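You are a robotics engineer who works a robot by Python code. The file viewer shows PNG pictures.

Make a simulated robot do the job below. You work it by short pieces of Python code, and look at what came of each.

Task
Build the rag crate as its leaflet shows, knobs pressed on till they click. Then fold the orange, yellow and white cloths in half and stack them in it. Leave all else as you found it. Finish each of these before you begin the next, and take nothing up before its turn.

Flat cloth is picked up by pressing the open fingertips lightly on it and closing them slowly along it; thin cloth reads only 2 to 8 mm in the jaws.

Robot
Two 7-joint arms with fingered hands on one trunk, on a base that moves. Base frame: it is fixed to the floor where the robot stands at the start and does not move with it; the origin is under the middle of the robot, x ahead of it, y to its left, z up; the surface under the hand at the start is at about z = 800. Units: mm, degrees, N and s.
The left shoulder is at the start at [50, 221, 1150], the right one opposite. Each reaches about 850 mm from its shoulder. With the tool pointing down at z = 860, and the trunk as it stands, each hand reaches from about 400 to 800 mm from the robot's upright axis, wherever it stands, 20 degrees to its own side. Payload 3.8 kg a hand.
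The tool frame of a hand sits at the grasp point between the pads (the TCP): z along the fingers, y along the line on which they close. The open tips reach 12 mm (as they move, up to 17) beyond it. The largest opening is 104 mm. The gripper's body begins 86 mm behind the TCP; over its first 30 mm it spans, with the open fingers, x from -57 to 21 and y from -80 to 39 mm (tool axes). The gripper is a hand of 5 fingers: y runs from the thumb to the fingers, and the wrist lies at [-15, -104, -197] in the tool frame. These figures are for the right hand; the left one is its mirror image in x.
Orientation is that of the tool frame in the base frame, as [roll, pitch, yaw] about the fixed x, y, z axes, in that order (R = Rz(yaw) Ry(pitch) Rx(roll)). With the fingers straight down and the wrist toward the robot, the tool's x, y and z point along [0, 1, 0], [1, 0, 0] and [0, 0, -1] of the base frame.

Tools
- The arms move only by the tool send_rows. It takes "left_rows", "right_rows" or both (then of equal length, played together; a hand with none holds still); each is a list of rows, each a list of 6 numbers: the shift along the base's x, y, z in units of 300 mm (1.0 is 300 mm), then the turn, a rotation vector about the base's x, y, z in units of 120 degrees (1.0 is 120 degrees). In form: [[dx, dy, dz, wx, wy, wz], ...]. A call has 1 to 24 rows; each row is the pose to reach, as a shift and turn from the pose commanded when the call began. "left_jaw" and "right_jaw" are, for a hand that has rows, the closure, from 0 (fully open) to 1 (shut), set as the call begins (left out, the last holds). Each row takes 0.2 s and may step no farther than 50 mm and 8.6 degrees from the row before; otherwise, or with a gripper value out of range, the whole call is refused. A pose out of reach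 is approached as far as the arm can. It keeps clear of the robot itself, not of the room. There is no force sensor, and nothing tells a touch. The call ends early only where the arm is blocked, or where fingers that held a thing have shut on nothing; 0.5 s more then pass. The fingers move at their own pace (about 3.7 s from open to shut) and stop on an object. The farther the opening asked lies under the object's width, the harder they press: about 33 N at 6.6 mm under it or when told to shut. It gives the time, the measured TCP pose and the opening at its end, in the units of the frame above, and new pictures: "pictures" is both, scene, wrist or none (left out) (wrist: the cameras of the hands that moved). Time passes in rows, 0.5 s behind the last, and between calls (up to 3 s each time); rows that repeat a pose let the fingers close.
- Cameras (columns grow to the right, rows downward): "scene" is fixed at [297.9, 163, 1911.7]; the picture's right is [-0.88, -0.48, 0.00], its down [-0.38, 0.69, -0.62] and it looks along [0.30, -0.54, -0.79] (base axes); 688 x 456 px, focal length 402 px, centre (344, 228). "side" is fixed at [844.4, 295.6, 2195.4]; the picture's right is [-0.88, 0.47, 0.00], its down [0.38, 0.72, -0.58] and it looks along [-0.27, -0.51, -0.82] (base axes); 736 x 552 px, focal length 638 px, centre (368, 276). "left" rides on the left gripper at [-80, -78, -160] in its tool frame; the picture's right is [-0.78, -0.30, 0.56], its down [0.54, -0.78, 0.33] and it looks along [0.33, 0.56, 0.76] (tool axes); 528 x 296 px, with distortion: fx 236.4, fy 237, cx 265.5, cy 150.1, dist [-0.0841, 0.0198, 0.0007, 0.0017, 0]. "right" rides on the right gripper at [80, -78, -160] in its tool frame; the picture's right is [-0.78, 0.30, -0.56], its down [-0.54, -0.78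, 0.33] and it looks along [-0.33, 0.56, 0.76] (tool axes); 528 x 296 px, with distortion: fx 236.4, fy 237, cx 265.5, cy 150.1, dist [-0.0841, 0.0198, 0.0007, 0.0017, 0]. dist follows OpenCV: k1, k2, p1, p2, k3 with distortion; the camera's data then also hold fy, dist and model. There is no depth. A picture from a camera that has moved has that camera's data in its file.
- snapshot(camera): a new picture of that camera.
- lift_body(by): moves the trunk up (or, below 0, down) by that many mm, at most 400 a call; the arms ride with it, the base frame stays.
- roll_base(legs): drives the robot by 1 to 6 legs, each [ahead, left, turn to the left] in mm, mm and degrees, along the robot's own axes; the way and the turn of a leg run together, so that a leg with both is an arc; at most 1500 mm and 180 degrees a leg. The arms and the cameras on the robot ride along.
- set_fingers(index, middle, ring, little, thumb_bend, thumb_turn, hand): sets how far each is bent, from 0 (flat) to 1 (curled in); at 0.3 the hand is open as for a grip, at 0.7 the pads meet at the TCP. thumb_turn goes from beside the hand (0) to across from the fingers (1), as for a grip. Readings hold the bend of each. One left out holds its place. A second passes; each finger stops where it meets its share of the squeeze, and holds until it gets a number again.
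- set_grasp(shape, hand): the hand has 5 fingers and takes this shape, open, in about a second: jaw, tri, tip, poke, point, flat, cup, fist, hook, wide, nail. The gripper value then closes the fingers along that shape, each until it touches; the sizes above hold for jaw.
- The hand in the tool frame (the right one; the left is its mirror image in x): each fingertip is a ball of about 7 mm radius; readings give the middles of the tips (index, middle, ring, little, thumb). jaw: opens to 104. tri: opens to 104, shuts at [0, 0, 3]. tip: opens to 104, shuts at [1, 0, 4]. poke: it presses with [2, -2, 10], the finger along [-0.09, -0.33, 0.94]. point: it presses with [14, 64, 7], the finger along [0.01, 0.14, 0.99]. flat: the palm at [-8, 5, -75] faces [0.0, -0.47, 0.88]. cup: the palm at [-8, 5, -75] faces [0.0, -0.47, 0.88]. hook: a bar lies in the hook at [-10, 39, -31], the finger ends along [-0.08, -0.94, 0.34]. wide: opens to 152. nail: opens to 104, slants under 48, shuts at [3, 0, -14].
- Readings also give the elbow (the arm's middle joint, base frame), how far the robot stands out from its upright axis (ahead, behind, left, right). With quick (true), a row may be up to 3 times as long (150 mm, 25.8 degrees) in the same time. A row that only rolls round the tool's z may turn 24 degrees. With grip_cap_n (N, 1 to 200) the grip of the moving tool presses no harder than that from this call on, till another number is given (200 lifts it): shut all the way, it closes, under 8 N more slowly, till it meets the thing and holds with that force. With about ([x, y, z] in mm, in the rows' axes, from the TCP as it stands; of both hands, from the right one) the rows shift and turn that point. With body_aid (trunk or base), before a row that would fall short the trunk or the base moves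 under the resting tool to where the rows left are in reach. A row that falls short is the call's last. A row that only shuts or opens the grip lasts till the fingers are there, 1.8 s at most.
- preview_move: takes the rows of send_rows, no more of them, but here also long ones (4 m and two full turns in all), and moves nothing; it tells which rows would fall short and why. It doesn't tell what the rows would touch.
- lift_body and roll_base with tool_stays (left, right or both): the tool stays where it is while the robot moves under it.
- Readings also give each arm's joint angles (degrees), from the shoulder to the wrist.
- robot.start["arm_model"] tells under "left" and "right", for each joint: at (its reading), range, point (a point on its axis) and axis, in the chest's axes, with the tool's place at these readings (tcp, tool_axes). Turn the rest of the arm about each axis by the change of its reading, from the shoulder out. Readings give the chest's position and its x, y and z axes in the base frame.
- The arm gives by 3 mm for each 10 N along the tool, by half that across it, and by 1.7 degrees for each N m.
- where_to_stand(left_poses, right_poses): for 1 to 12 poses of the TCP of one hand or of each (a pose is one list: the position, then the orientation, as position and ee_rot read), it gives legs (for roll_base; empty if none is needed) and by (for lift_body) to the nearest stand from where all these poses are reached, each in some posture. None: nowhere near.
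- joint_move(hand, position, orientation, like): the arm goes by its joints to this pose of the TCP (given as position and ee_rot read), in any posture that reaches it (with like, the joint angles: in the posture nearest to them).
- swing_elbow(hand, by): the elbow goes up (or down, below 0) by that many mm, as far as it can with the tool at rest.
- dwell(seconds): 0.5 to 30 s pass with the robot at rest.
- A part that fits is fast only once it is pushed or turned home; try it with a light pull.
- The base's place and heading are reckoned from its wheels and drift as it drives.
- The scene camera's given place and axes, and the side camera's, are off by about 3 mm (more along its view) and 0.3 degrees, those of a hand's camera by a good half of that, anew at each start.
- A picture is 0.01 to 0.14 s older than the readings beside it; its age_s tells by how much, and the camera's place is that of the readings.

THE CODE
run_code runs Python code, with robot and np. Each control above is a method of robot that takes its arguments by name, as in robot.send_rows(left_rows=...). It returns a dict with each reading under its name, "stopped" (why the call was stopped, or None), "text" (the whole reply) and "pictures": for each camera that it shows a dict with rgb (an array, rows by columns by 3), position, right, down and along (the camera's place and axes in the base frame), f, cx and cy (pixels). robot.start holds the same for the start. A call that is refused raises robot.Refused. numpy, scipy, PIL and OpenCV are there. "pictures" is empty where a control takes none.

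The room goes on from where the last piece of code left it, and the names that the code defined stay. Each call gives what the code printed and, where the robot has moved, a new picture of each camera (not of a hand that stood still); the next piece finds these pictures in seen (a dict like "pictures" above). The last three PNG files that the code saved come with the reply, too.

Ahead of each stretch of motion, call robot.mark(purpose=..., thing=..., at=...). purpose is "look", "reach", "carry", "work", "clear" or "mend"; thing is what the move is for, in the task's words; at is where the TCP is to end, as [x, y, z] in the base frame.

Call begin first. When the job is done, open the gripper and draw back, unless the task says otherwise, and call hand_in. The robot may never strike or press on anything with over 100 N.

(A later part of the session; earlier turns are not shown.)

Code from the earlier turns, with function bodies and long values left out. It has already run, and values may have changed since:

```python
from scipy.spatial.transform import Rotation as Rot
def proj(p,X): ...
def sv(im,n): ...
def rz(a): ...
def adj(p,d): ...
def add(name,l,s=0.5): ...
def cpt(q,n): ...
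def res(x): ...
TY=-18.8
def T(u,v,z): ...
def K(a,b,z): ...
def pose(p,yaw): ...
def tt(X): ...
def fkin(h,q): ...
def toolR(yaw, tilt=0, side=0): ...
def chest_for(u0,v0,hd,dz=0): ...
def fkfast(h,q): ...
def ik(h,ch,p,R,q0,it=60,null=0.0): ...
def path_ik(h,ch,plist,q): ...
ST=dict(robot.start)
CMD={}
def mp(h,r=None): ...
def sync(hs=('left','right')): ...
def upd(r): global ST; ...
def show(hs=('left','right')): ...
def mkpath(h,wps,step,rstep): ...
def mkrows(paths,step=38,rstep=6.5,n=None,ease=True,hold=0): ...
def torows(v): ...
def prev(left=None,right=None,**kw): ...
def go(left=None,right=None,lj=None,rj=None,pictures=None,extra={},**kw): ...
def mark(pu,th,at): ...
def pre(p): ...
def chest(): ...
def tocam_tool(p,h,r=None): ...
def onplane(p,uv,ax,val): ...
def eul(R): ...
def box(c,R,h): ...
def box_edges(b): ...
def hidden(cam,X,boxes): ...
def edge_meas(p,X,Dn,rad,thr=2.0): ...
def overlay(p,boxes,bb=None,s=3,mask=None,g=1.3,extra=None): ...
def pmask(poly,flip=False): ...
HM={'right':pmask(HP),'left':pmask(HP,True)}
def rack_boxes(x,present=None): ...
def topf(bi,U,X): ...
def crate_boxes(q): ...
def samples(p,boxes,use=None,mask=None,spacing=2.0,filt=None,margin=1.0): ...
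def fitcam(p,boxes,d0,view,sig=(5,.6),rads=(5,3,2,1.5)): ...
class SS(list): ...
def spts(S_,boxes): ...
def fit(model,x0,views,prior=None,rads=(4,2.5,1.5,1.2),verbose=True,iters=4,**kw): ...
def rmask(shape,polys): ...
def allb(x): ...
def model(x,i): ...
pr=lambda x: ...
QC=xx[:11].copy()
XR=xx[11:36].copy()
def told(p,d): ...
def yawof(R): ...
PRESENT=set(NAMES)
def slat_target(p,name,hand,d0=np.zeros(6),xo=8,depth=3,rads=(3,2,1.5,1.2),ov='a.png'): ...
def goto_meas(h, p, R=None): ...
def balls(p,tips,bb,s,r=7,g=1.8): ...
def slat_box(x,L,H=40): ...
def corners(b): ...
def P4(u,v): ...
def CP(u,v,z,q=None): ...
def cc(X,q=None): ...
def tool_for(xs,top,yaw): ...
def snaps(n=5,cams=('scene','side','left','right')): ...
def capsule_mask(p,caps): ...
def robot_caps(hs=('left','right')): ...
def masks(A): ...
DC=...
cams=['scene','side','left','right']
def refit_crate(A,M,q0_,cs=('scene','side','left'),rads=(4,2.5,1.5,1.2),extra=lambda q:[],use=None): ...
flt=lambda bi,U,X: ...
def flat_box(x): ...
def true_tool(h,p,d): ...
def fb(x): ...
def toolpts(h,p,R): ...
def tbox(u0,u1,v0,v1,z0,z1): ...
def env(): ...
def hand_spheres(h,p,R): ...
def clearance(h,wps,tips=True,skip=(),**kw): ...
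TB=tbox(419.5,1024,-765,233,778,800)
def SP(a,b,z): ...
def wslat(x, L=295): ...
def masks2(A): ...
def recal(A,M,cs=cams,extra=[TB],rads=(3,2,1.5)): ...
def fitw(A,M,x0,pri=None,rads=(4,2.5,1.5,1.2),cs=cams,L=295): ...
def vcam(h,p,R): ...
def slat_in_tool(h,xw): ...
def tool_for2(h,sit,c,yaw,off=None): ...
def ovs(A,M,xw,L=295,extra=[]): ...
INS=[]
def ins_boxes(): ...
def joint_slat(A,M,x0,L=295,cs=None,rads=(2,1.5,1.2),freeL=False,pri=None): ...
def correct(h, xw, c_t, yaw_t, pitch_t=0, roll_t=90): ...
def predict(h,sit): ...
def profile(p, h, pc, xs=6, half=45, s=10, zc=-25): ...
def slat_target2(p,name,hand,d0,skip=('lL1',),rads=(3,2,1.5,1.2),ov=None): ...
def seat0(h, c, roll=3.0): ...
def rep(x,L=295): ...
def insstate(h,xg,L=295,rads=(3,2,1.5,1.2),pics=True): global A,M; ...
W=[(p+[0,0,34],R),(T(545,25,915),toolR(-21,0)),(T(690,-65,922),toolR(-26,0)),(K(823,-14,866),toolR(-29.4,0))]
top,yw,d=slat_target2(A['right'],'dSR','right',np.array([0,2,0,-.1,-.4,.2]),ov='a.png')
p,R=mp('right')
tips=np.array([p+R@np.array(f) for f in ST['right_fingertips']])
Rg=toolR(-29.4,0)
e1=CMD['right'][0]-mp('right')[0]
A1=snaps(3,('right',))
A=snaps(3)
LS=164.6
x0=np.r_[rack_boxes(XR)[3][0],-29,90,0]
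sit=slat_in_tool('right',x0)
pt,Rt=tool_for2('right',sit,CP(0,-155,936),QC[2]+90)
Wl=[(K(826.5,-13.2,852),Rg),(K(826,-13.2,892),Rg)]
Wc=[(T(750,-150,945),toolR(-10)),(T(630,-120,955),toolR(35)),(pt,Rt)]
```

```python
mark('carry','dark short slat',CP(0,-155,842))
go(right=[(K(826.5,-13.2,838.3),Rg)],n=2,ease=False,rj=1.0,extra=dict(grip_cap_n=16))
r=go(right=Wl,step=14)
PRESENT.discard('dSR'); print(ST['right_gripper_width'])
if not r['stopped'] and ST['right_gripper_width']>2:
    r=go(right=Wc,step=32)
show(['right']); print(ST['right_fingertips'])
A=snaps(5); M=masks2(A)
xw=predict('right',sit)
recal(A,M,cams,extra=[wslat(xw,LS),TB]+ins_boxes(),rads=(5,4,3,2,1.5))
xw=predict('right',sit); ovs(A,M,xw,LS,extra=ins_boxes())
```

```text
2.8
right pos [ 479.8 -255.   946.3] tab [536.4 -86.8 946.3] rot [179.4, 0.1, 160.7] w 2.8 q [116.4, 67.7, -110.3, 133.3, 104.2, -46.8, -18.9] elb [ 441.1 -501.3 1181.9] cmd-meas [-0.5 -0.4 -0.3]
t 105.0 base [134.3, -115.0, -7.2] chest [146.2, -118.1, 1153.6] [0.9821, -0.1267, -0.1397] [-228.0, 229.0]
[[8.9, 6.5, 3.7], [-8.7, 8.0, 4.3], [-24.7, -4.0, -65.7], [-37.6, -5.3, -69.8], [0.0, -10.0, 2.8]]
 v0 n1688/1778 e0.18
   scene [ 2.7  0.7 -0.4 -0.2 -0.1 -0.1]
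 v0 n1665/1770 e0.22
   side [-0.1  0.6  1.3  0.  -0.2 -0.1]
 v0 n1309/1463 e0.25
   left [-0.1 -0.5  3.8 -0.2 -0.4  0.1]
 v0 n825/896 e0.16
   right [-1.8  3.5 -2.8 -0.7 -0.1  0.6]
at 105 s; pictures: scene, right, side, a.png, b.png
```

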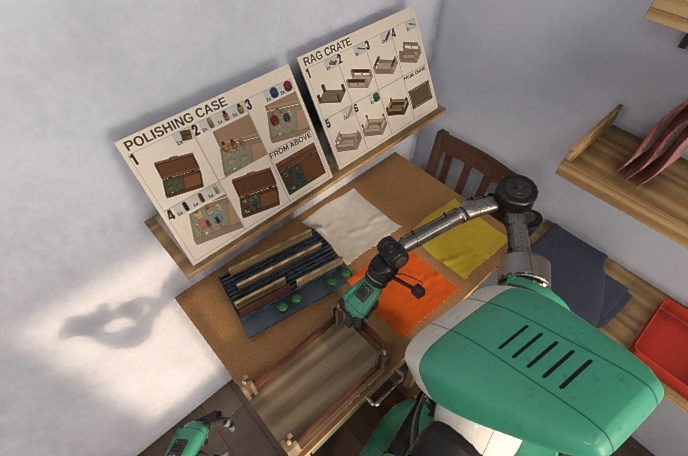

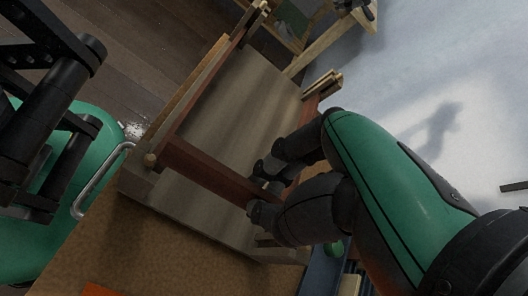

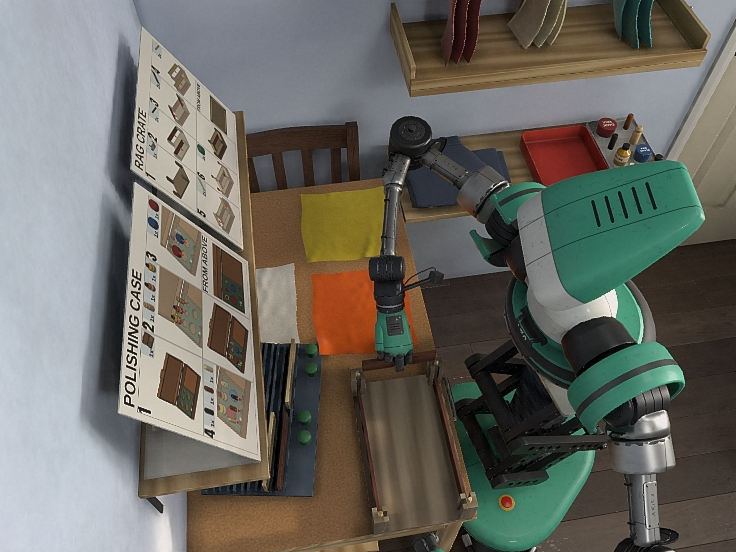

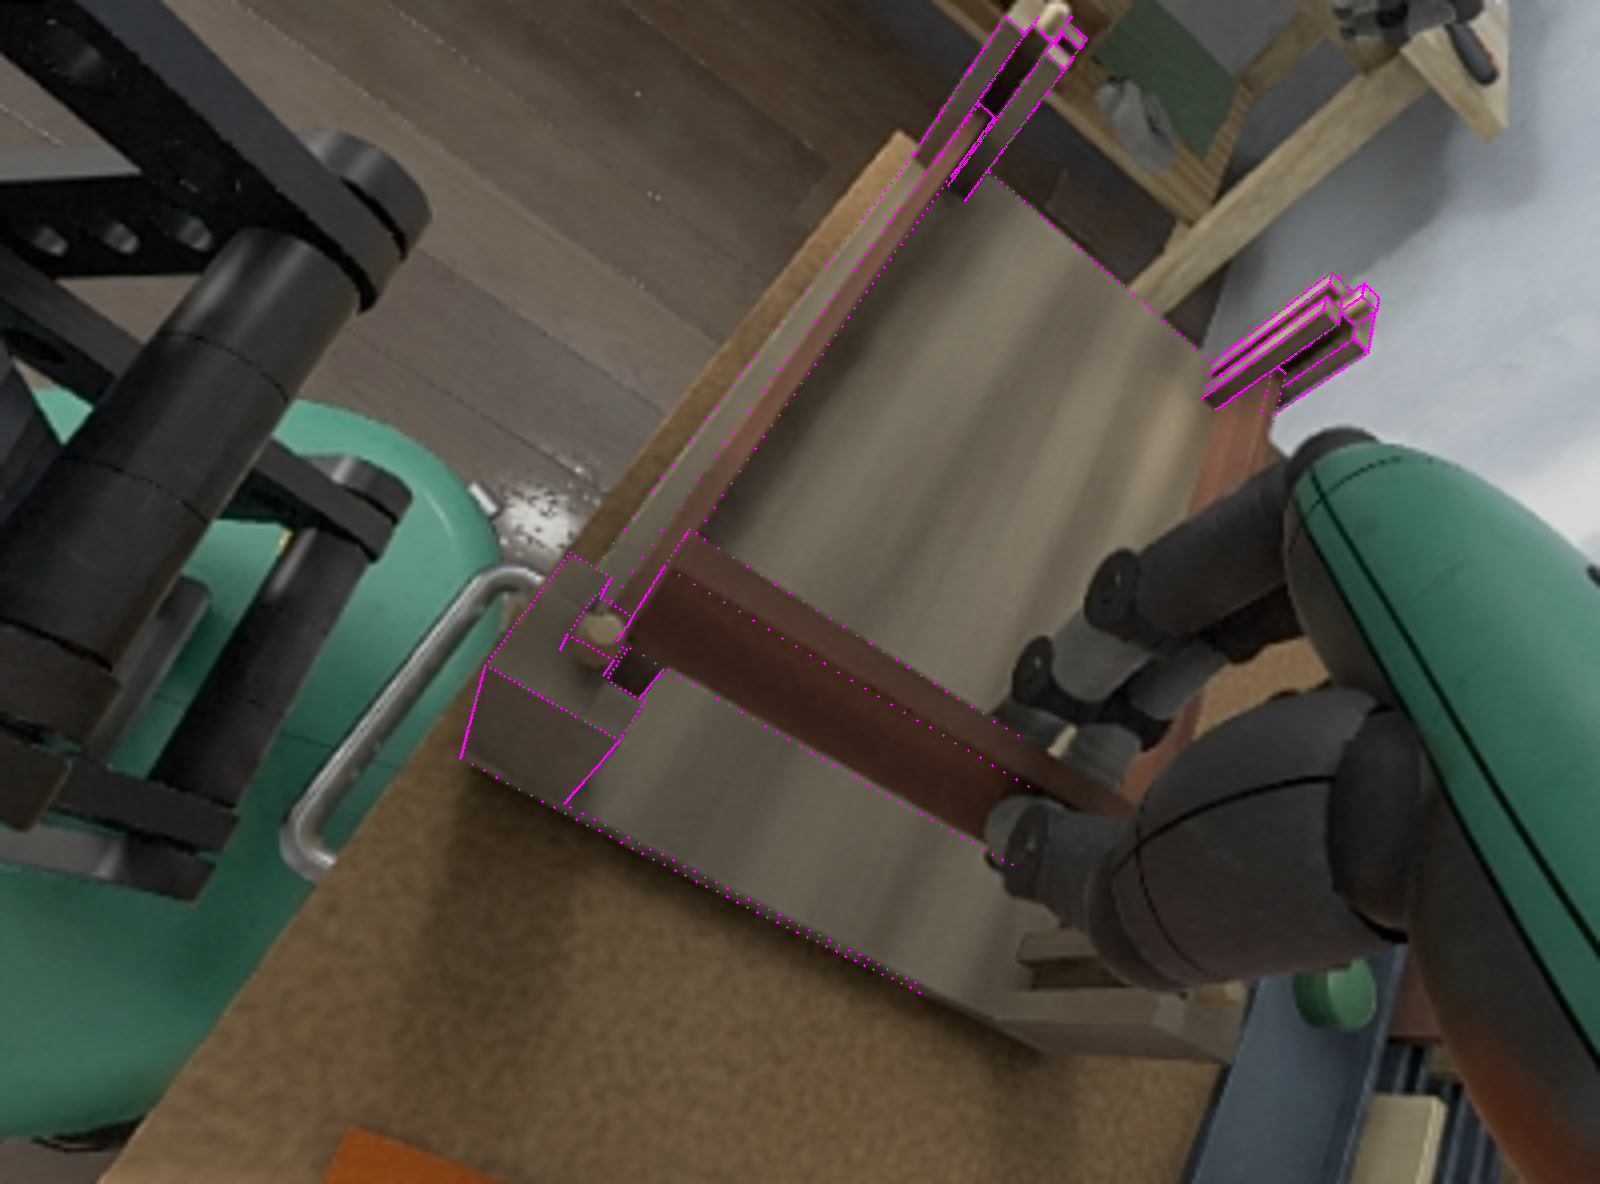

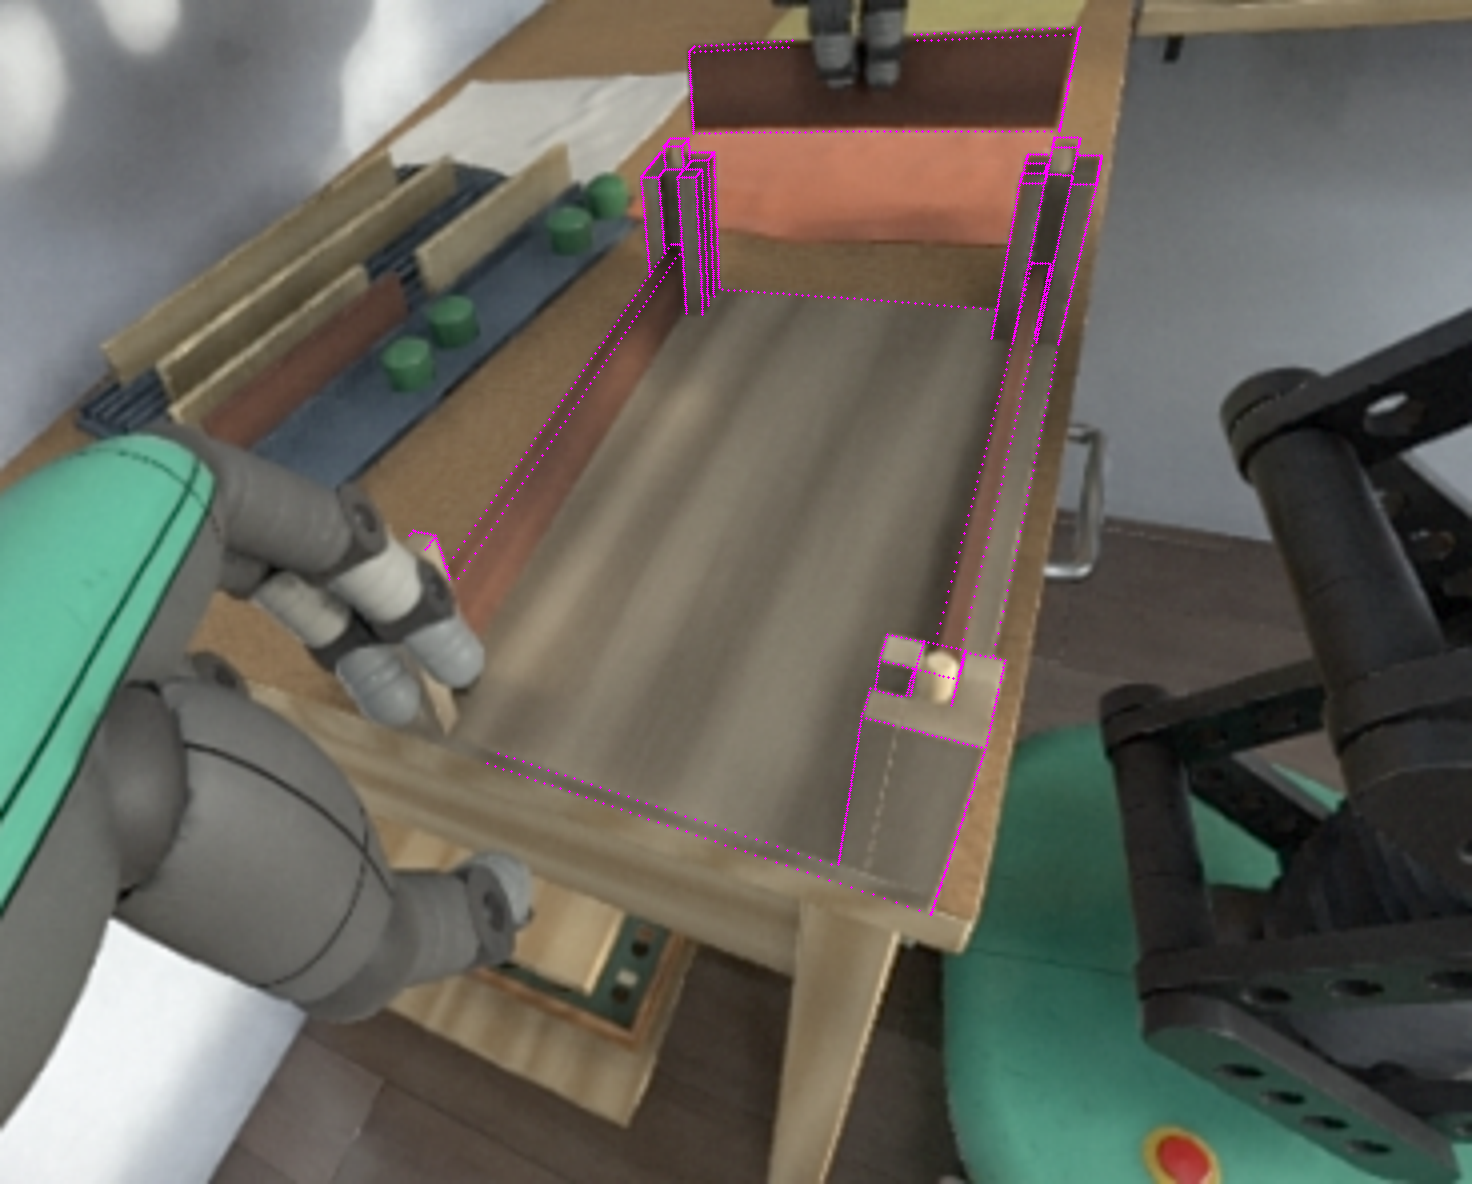

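```python
xw=joint_slat(A,M,xw,L=LS,rads=(3,2,1.5,1.2))
sit=slat_in_tool('right',xw); print(sit[0])
pc,Rc=correct('right',xw,CP(0,-155,918.5),QC[2]+90,-0.3)
print(pc-CMD['right'][0])
go(right=[(pc+[0,0,11],Rc),(pc,Rc)],step=7)
show(['right'])
A=snaps(6); M=masks2(A); xw=predict('right',sit); xw=joint_slat(A,M,xw,L=LS,rads=(3,2,1.5,1.2))
sv(overlay(adj(A['right'],DC['right']),crate_boxes(QC)+[wslat(xw,LS)],(100,110,340,280),6,M['right'],g=2),'a.png')
sv(overlay(adj(A['left'],DC['left']),crate_boxes(QC)+[wslat(xw,LS)],(310,0,450,90),9,M['left']),'c.png')
```

```text
v0 n1499/1650 e0.17 v1 n1806/2007 e0.19 v2 n1226/1403 e0.19 v3 n1080/1226 e0.17
centre [  -2.83 -153.9   935.46] dyaw 0.44 roll 88.88 pitch -0.30 L 164.6 sd [0.13 0.19 0.22 0.17 0.29 0.16 0.05]
 bottom ends [ -85.03 -154.14  915.03] [  79.57 -152.87  915.9 ]
[-0.7 -3.9  7.8]
[  2.4  -1.8 -17. ]
right pos [ 482.3 -257.   929.2] tab [539.4 -87.9 929.2] rot [-179.8, 0.0, 160.1] w 2.8 q [114.5, 66.8, -111.5, 132.6, 101.4, -45.5, -18.1] elb [ 444.5 -499.3 1178. ] cmd-meas [-0.6 -0.2 -0.2]
t 106.0 base [134.3, -115.0, -7.2] chest [146.2, -118.2, 1153.6] [0.9821, -0.1267, -0.1397] [-228.0, 229.0]
 v0 n1430/1588 e0.18 v1 n1767/1961 e0.19 v2 n1173/1362 e0.25 v3 n990/1107 e0.17
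centre [   0.08 -154.29  918.18] dyaw -0.09 roll 90.05 pitch -0.68 L 164.6 sd [0.12 0.18 0.25 0.16 0.28 0.18 0.05]
 bottom ends [ -81.98 -154.18  897.21] [  82.61 -154.44  899.15]
at 106 s; pictures: scene, right, side, a.png, c.png
```

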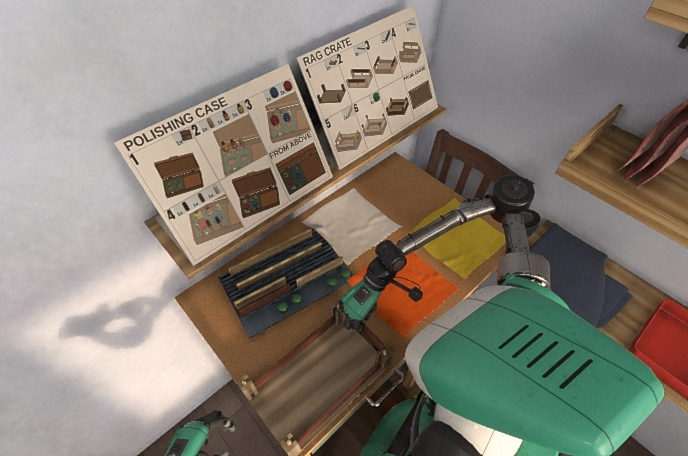

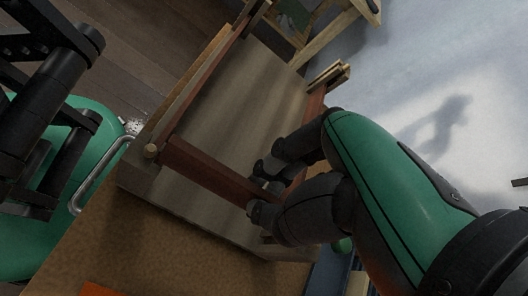

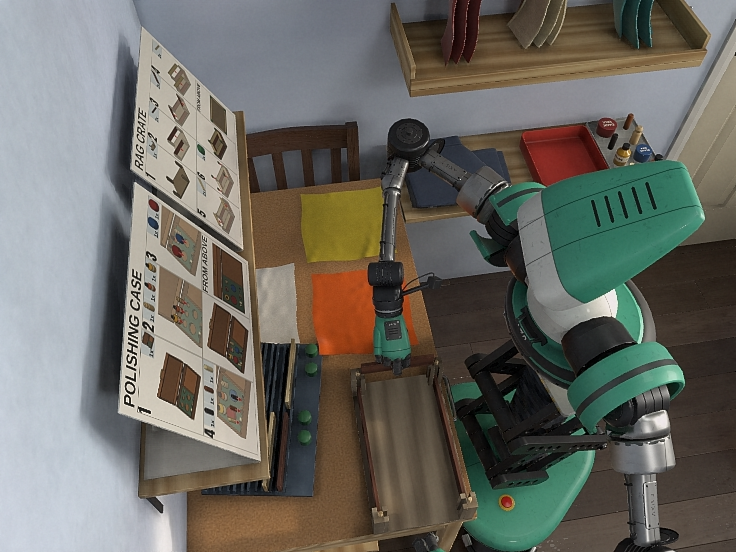

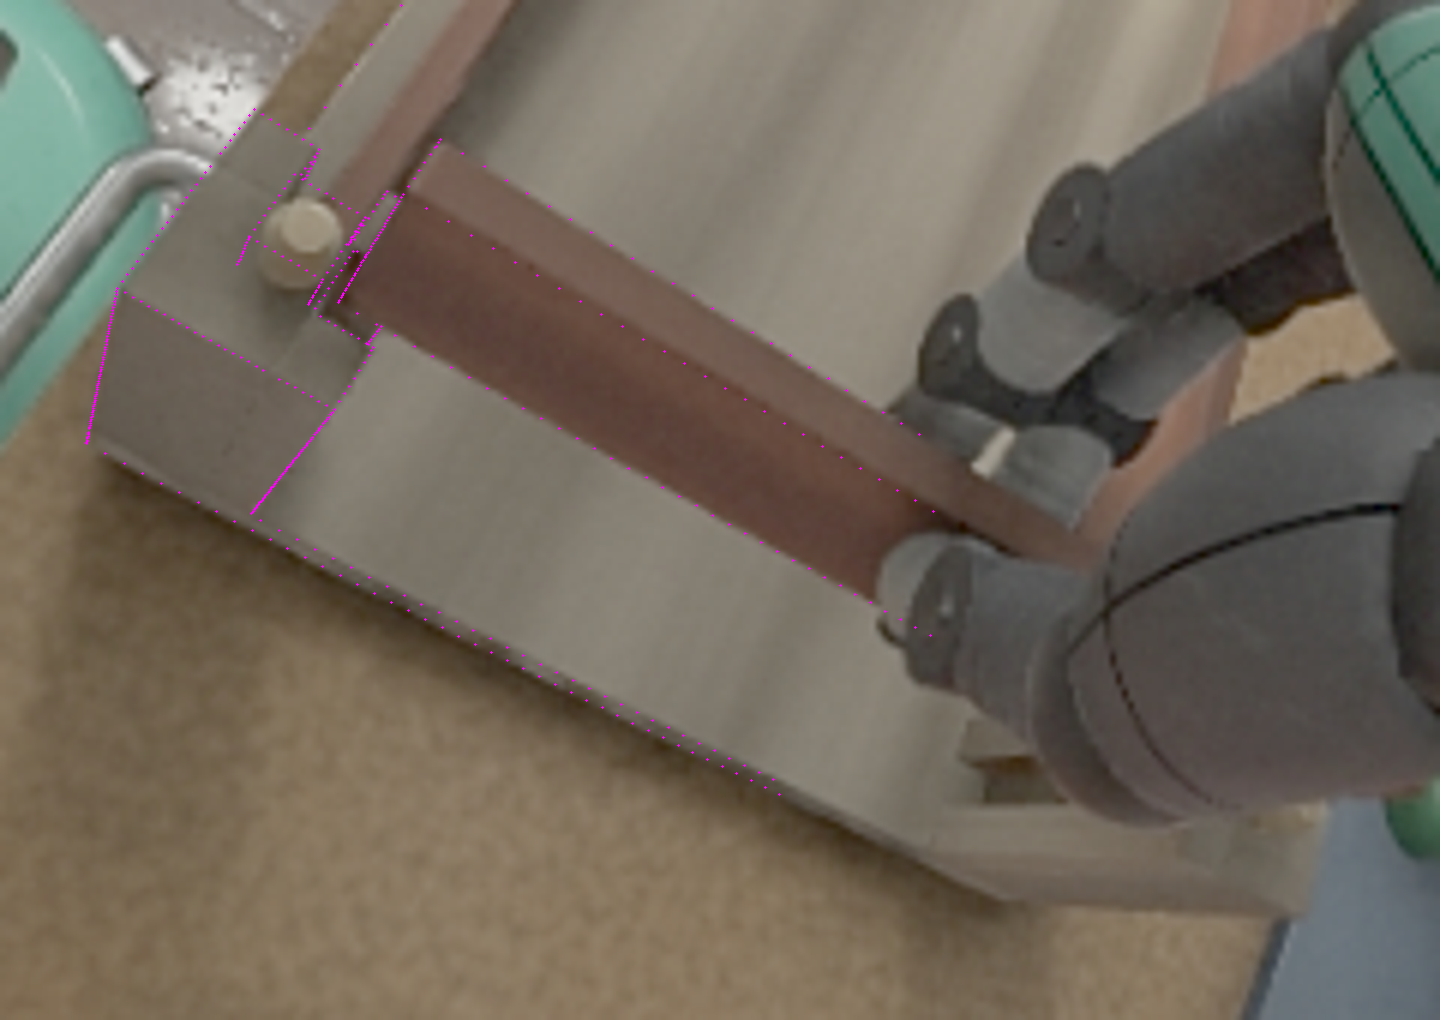

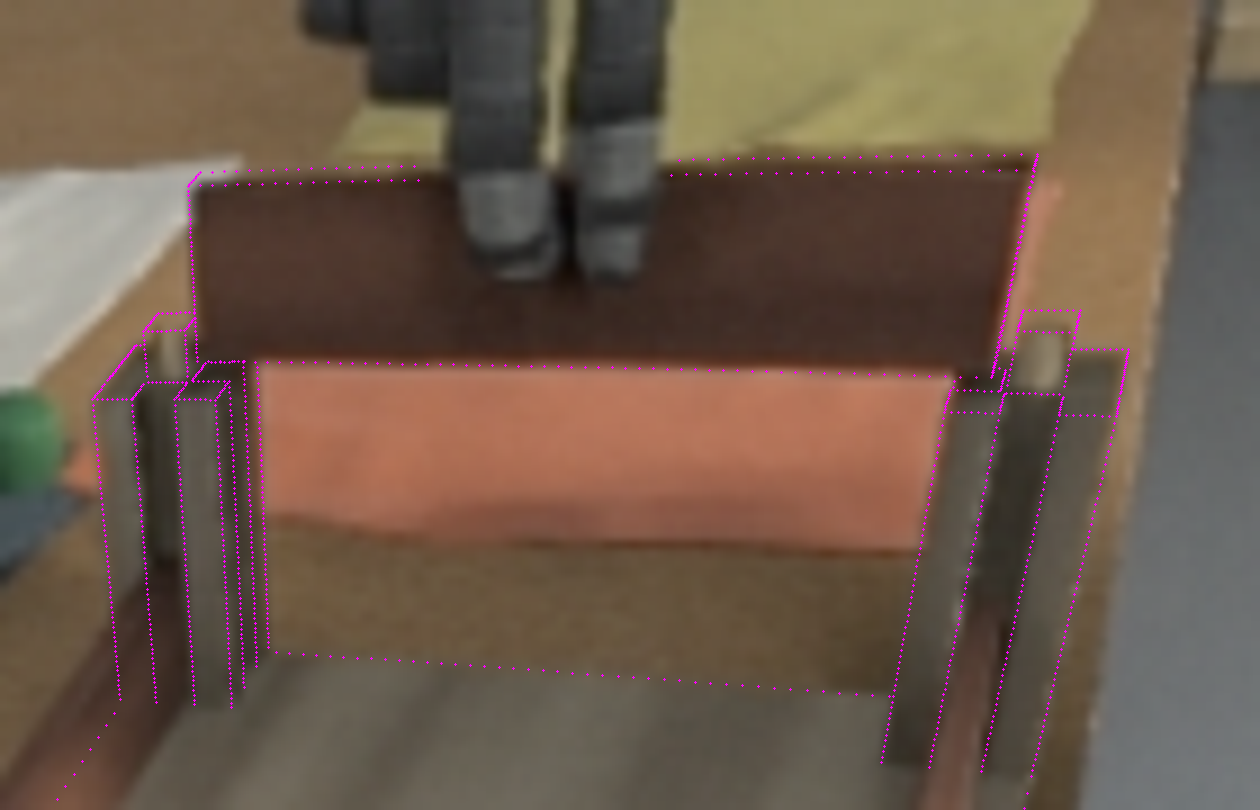

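```python
sit=slat_in_tool('right',xw)
p,R=CMD['right']; dl=rz(QC[2])@np.array([-0.2,-0.6,0])
go(right=[(p+dl+[0,0,-1.5],R),(p+dl+[0,0,-15],R)],step=3.8,ease=False)
show(['right'])
A=snaps(4); M=masks2(A); xw=joint_slat(A,M,predict('right',sit),L=LS,rads=(3,2,1.5,1.2))
sv(overlay(adj(A['right'],DC['right']),crate_boxes(QC)+[wslat(xw,LS)],(100,110,340,280),6,M['right'],g=2),'a.png')
sv(overlay(adj(A['left'],DC['left']),crate_boxes(QC)+[wslat(xw,LS)],(310,0,450,90),9,M['left']),'c.png')
```

```text
right pos [ 481.1 -257.9  913.3] tab [538.5 -89.1 913.3] rot [-179.8, 0.0, 160.1] w 2.8 q [112.6, 66.8, -112.6, 132.5, 99.0, -43.8, -18.2] elb [ 445.5 -499.  1171.9] cmd-meas [0.2 0.2 0.7]
t 107.1 base [134.3, -115.0, -7.2] chest [146.2, -118.2, 1153.6] [0.9821, -0.1267, -0.1397] [-228.0, 229.0]
 v0 n1425/1554 e0.18 v1 n1742/1916 e0.19 v2 n1129/1308 e0.28 v3 n927/1039 e0.17
centre [  -0.32 -155.5   902.42] dyaw -0.13 roll 90.24 pitch -1.04 L 164.6 sd [0.15 0.18 0.25 0.17 0.29 0.2  0.05]
 bottom ends [ -82.25 -155.4   880.93] [  82.32 -155.78  883.92]
at 107 s; pictures: scene, right, side, a.png, c.png
```

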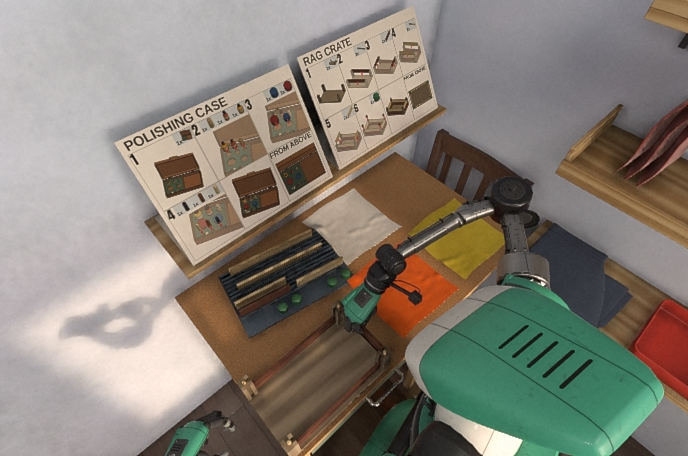

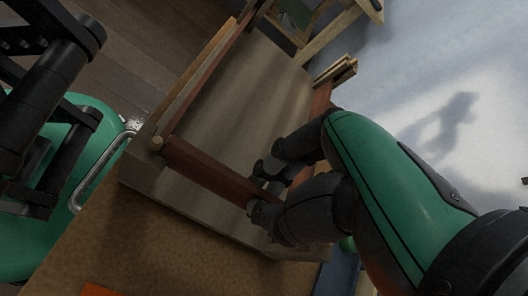

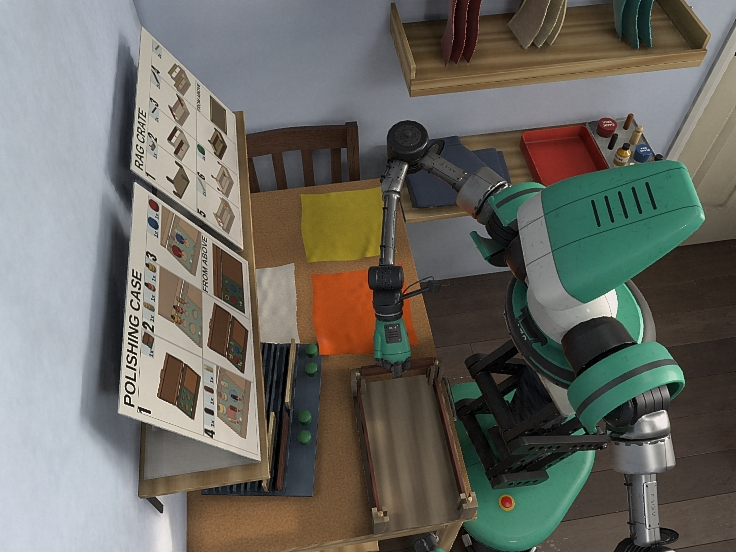

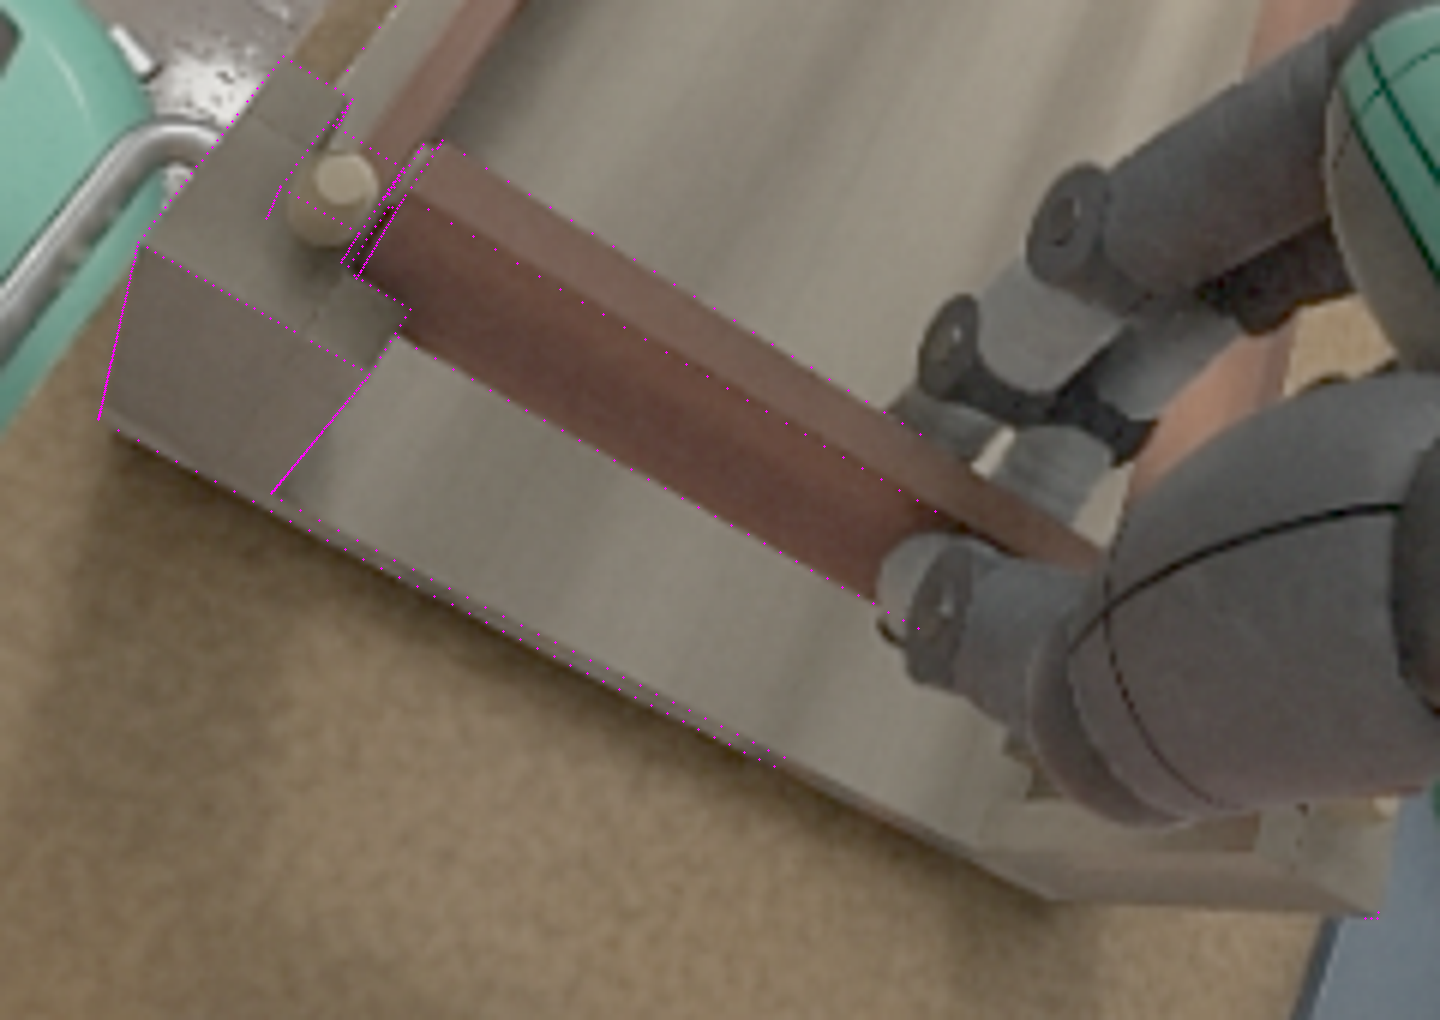

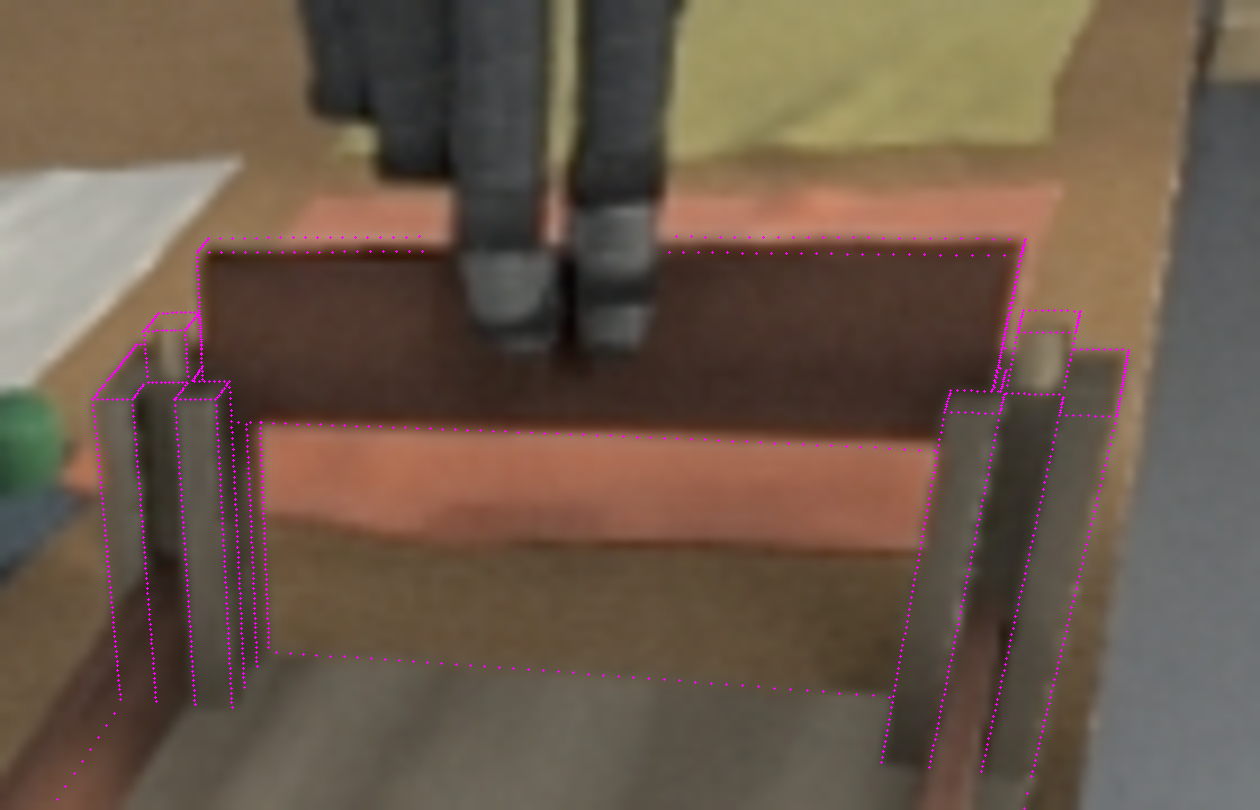

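```python
p,R=CMD['right']; dl=rz(QC[2])@np.array([0.2,0.3,0])
go(right=[(p+dl+[0,0,-30],R),(p+dl+[0,0,-72.5],R)],step=10)
show(['right']); print(ST['right_fingertips'])
A=snaps(4); M=masks2(A)
INS.append((0,-155,832,90,LS))
recal(A,M,cams,extra=[TB]+ins_boxes())
sv(overlay(adj(A['right'],DC['right']),crate_boxes(QC)+ins_boxes(),(100,60,340,280),5,M['right'],g=2),'a.png')
sv(overlay(adj(A['left'],DC['left']),crate_boxes(QC)+ins_boxes(),(310,0,450,100),9,M['left']),'c.png')
Wl_=[(T(640,250,945),toolR(TY-30,6,-15)),(T(760,90,900),toolR(-31,0,-2)),(K(793,180,868),toolR(-29,0))]
clearance('left',Wl_,skip=('rack',)); prev(left=Wl_)
```

```text
right pos [ 481.8 -257.   843.9] tab [538.9 -88.  843.9] rot [-179.8, 0.1, 160.0] w 1.2 q [105.5, 63.3, -118.8, 128.9, 89.4, -35.0, -17.6] elb [ 460.6 -487.5 1154.9] cmd-meas [-0.2 -0.5 -2.4]
t 109.2 base [134.3, -115.0, -7.2] chest [145.7, -118.6, 1153.9] [0.9822, -0.1268, -0.1386] [-228.0, 229.0]
[[8.9, 6.5, 3.7], [-7.9, 6.2, 4.1], [-24.7, -4.0, -65.7], [-37.6, -5.3, -69.8], [0.0, -10.0, 2.8]]
 v0 n1615/1706 e0.17
   scene [ 2.9  0.6 -0.4 -0.2 -0.1 -0.1]
 v0 n1600/1727 e0.23
   side [-0.5 -0.1  1.4  0.  -0.2 -0. ]
 v0 n1242/1380 e0.25
   left [-0.3 -0.2  3.4 -0.3 -0.4  0.1]
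 v0 n580/611 e0.13
   right [-1.8  3.9 -2.1 -0.6 -0.1  0.6]
left 13 rows; joint margin 27; near: {('tip', 'post11'): (17, 5)}
13 rows: every row is in reach
left fingertips at the last pose, as now bent (base frame): [[797.0, -246.0, 865.0], [806.0, -230.0, 865.0], [786.0, -201.0, 924.0], [790.0, -190.0, 931.0], [757.0, -213.0, 866.0]]
at 109 s; pictures: scene, right, side, a.png, c.png
```

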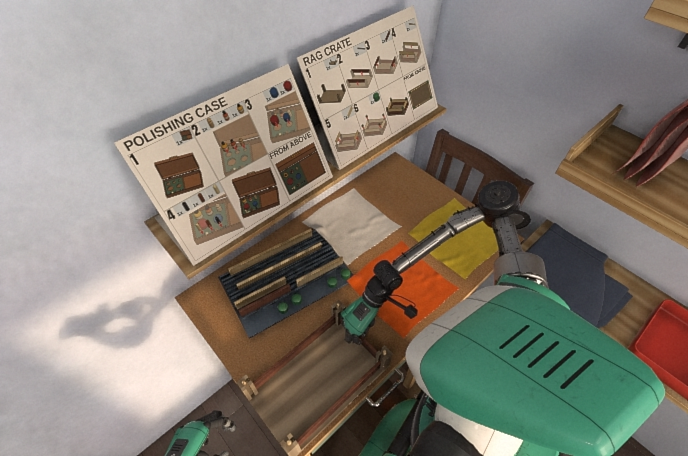

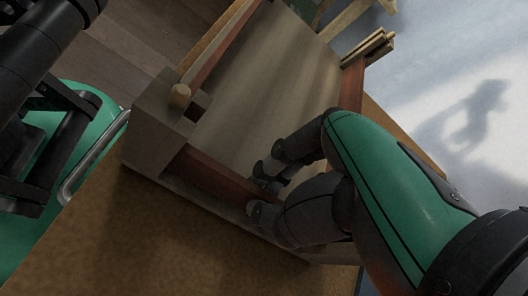

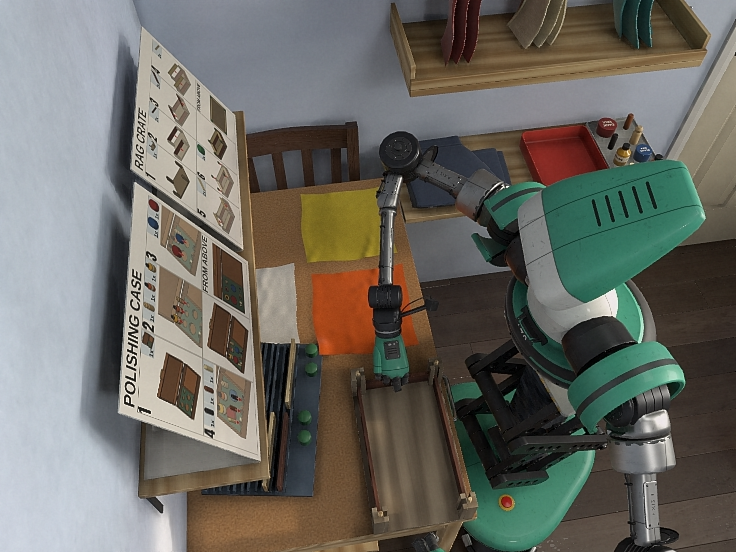

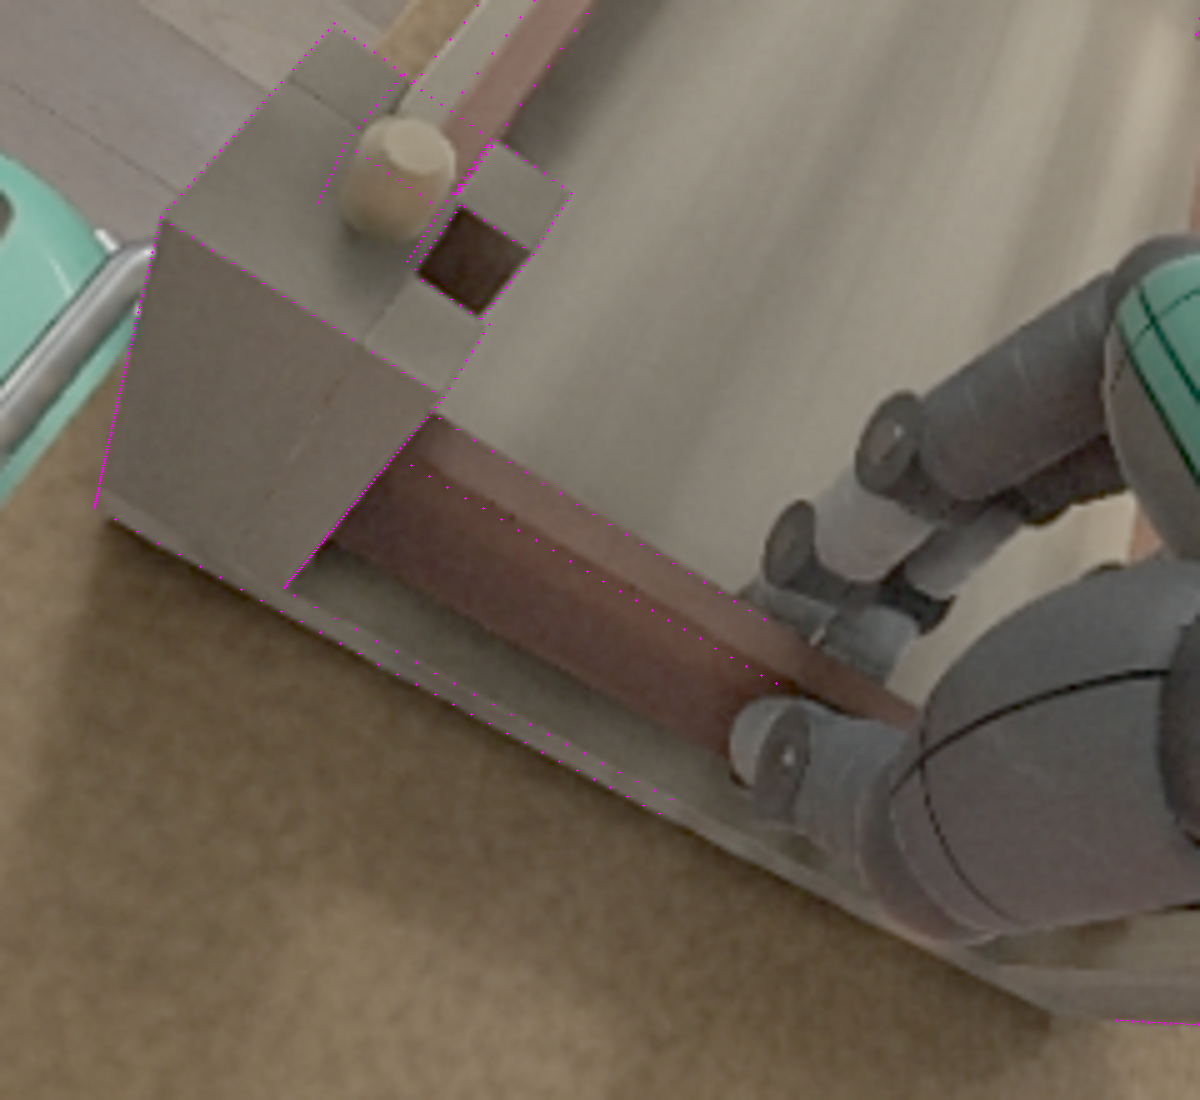

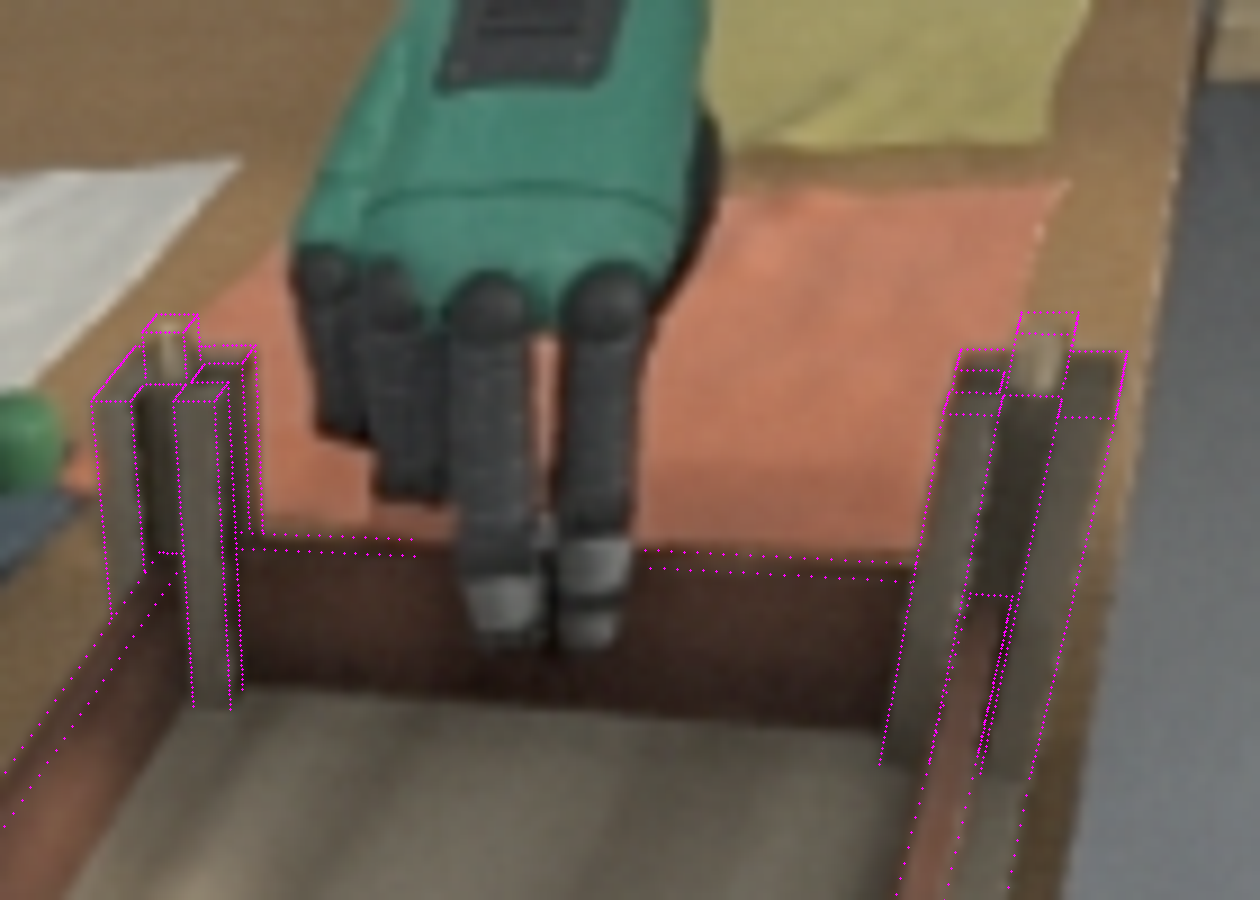

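```python
p,R=CMD['right']
pr_,Rr_=CP(0,-165,915),toolR(QC[2]+90,14)
v=vcam('right',pr_,Rr_); print(proj(v,np.array([CP(-90,155,895),CP(90,155,895),CP(-82,155,955),CP(82,155,955),CP(0,155,812)])).ravel())
mark('clear','dark short slat',pr_)
go(right=[(p+[0,0,2],R)],n=2,ease=False,rj=1-13/104)
print(ST['right_gripper_width'])
Wr=[(p+[0,0,34],R),(pr_,Rr_)]
Wl_=[(T(640,255,955),toolR(TY-30,6,-15)),(T(760,90,905),toolR(-31,0,-2)),(K(793,180,866),toolR(-29,0))]
clearance('right',Wr); clearance('left',Wl_,skip=('rack',))
mark('reach','dark short slat',K(793,180,836))
go(right=Wr,left=Wl_,lj=1-13/104)
show(['left','right']); print(ST['left_fingertips'])
A=snaps(5); M=masks2(A)
top,yw,d=slat_target2(A['left'],'dSL','left',DC['left'],ov='a.png')
p,R=mp('left'); tips=np.array([p+R@np.array(f) for f in ST['left_fingertips']]); print((rz(29)@tips.T).T, rz(29)@p)
sv(balls(A['left'],tips[[0,1,4]],(190,130,310,250),8),'b.png')
```

```text
[245.2  26.1 317.9  89.1 270.   -0.  338.8  65.1 257.4  88.6]
7.8
right 4 rows; joint margin 11; near: {}
left 13 rows; joint margin 27; near: {}
left pos [ 779.9 -225.4  867.2] tab [810.9  38.  867.2] rot [-179.9, -0.3, 61.0] w 11.8 q [66.2, 6.2, -51.0, 65.6, 32.2, -68.9, 21.9] elb [ 423.   218.8 1009.9] cmd-meas [ 0.9 -1.6 -1.2]
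right pos [ 476.7 -267.6  915.2] tab [537.5 -99.7 915.2] rot [166.0, 0.0, 160.8] w 12.6 q [104.4, 78.8, -110.1, 133.5, 113.3, -34.8, -42.1] elb [ 397.9 -532.  1148. ] cmd-meas [-0.3 -0.1 -0.2]
t 113.4 base [134.3, -115.0, -7.2] chest [146.2, -118.1, 1153.8] [0.9821, -0.1267, -0.1391] [-228.0, 229.0]
[[-8.9, 12.9, 4.5], [8.8, 14.0, 3.7], [25.9, -6.7, -55.5], [36.5, -7.9, -62.2], [0.3, -15.3, 3.1]]
 v0 n295/311 e0.08
d [-1.9 -2.   5.3 -0.3 -0.4 -0. ] sd [0.4 0.6 1.  0.2 0.2 0.1] top [ 781.8 -225.6  842.4] K [793.1 181.8 842.4] yaw -28.94
[[804.3 172.1 862.6]
 [805.4 189.8 863.5]
 [784.8 206.6 922.8]
 [783.6 217.1 929.6]
 [776.1 181.3 864.1]] [791.4 181.  867.2]
at 113 s; pictures: scene, right, left, side, a.png, b.png
```

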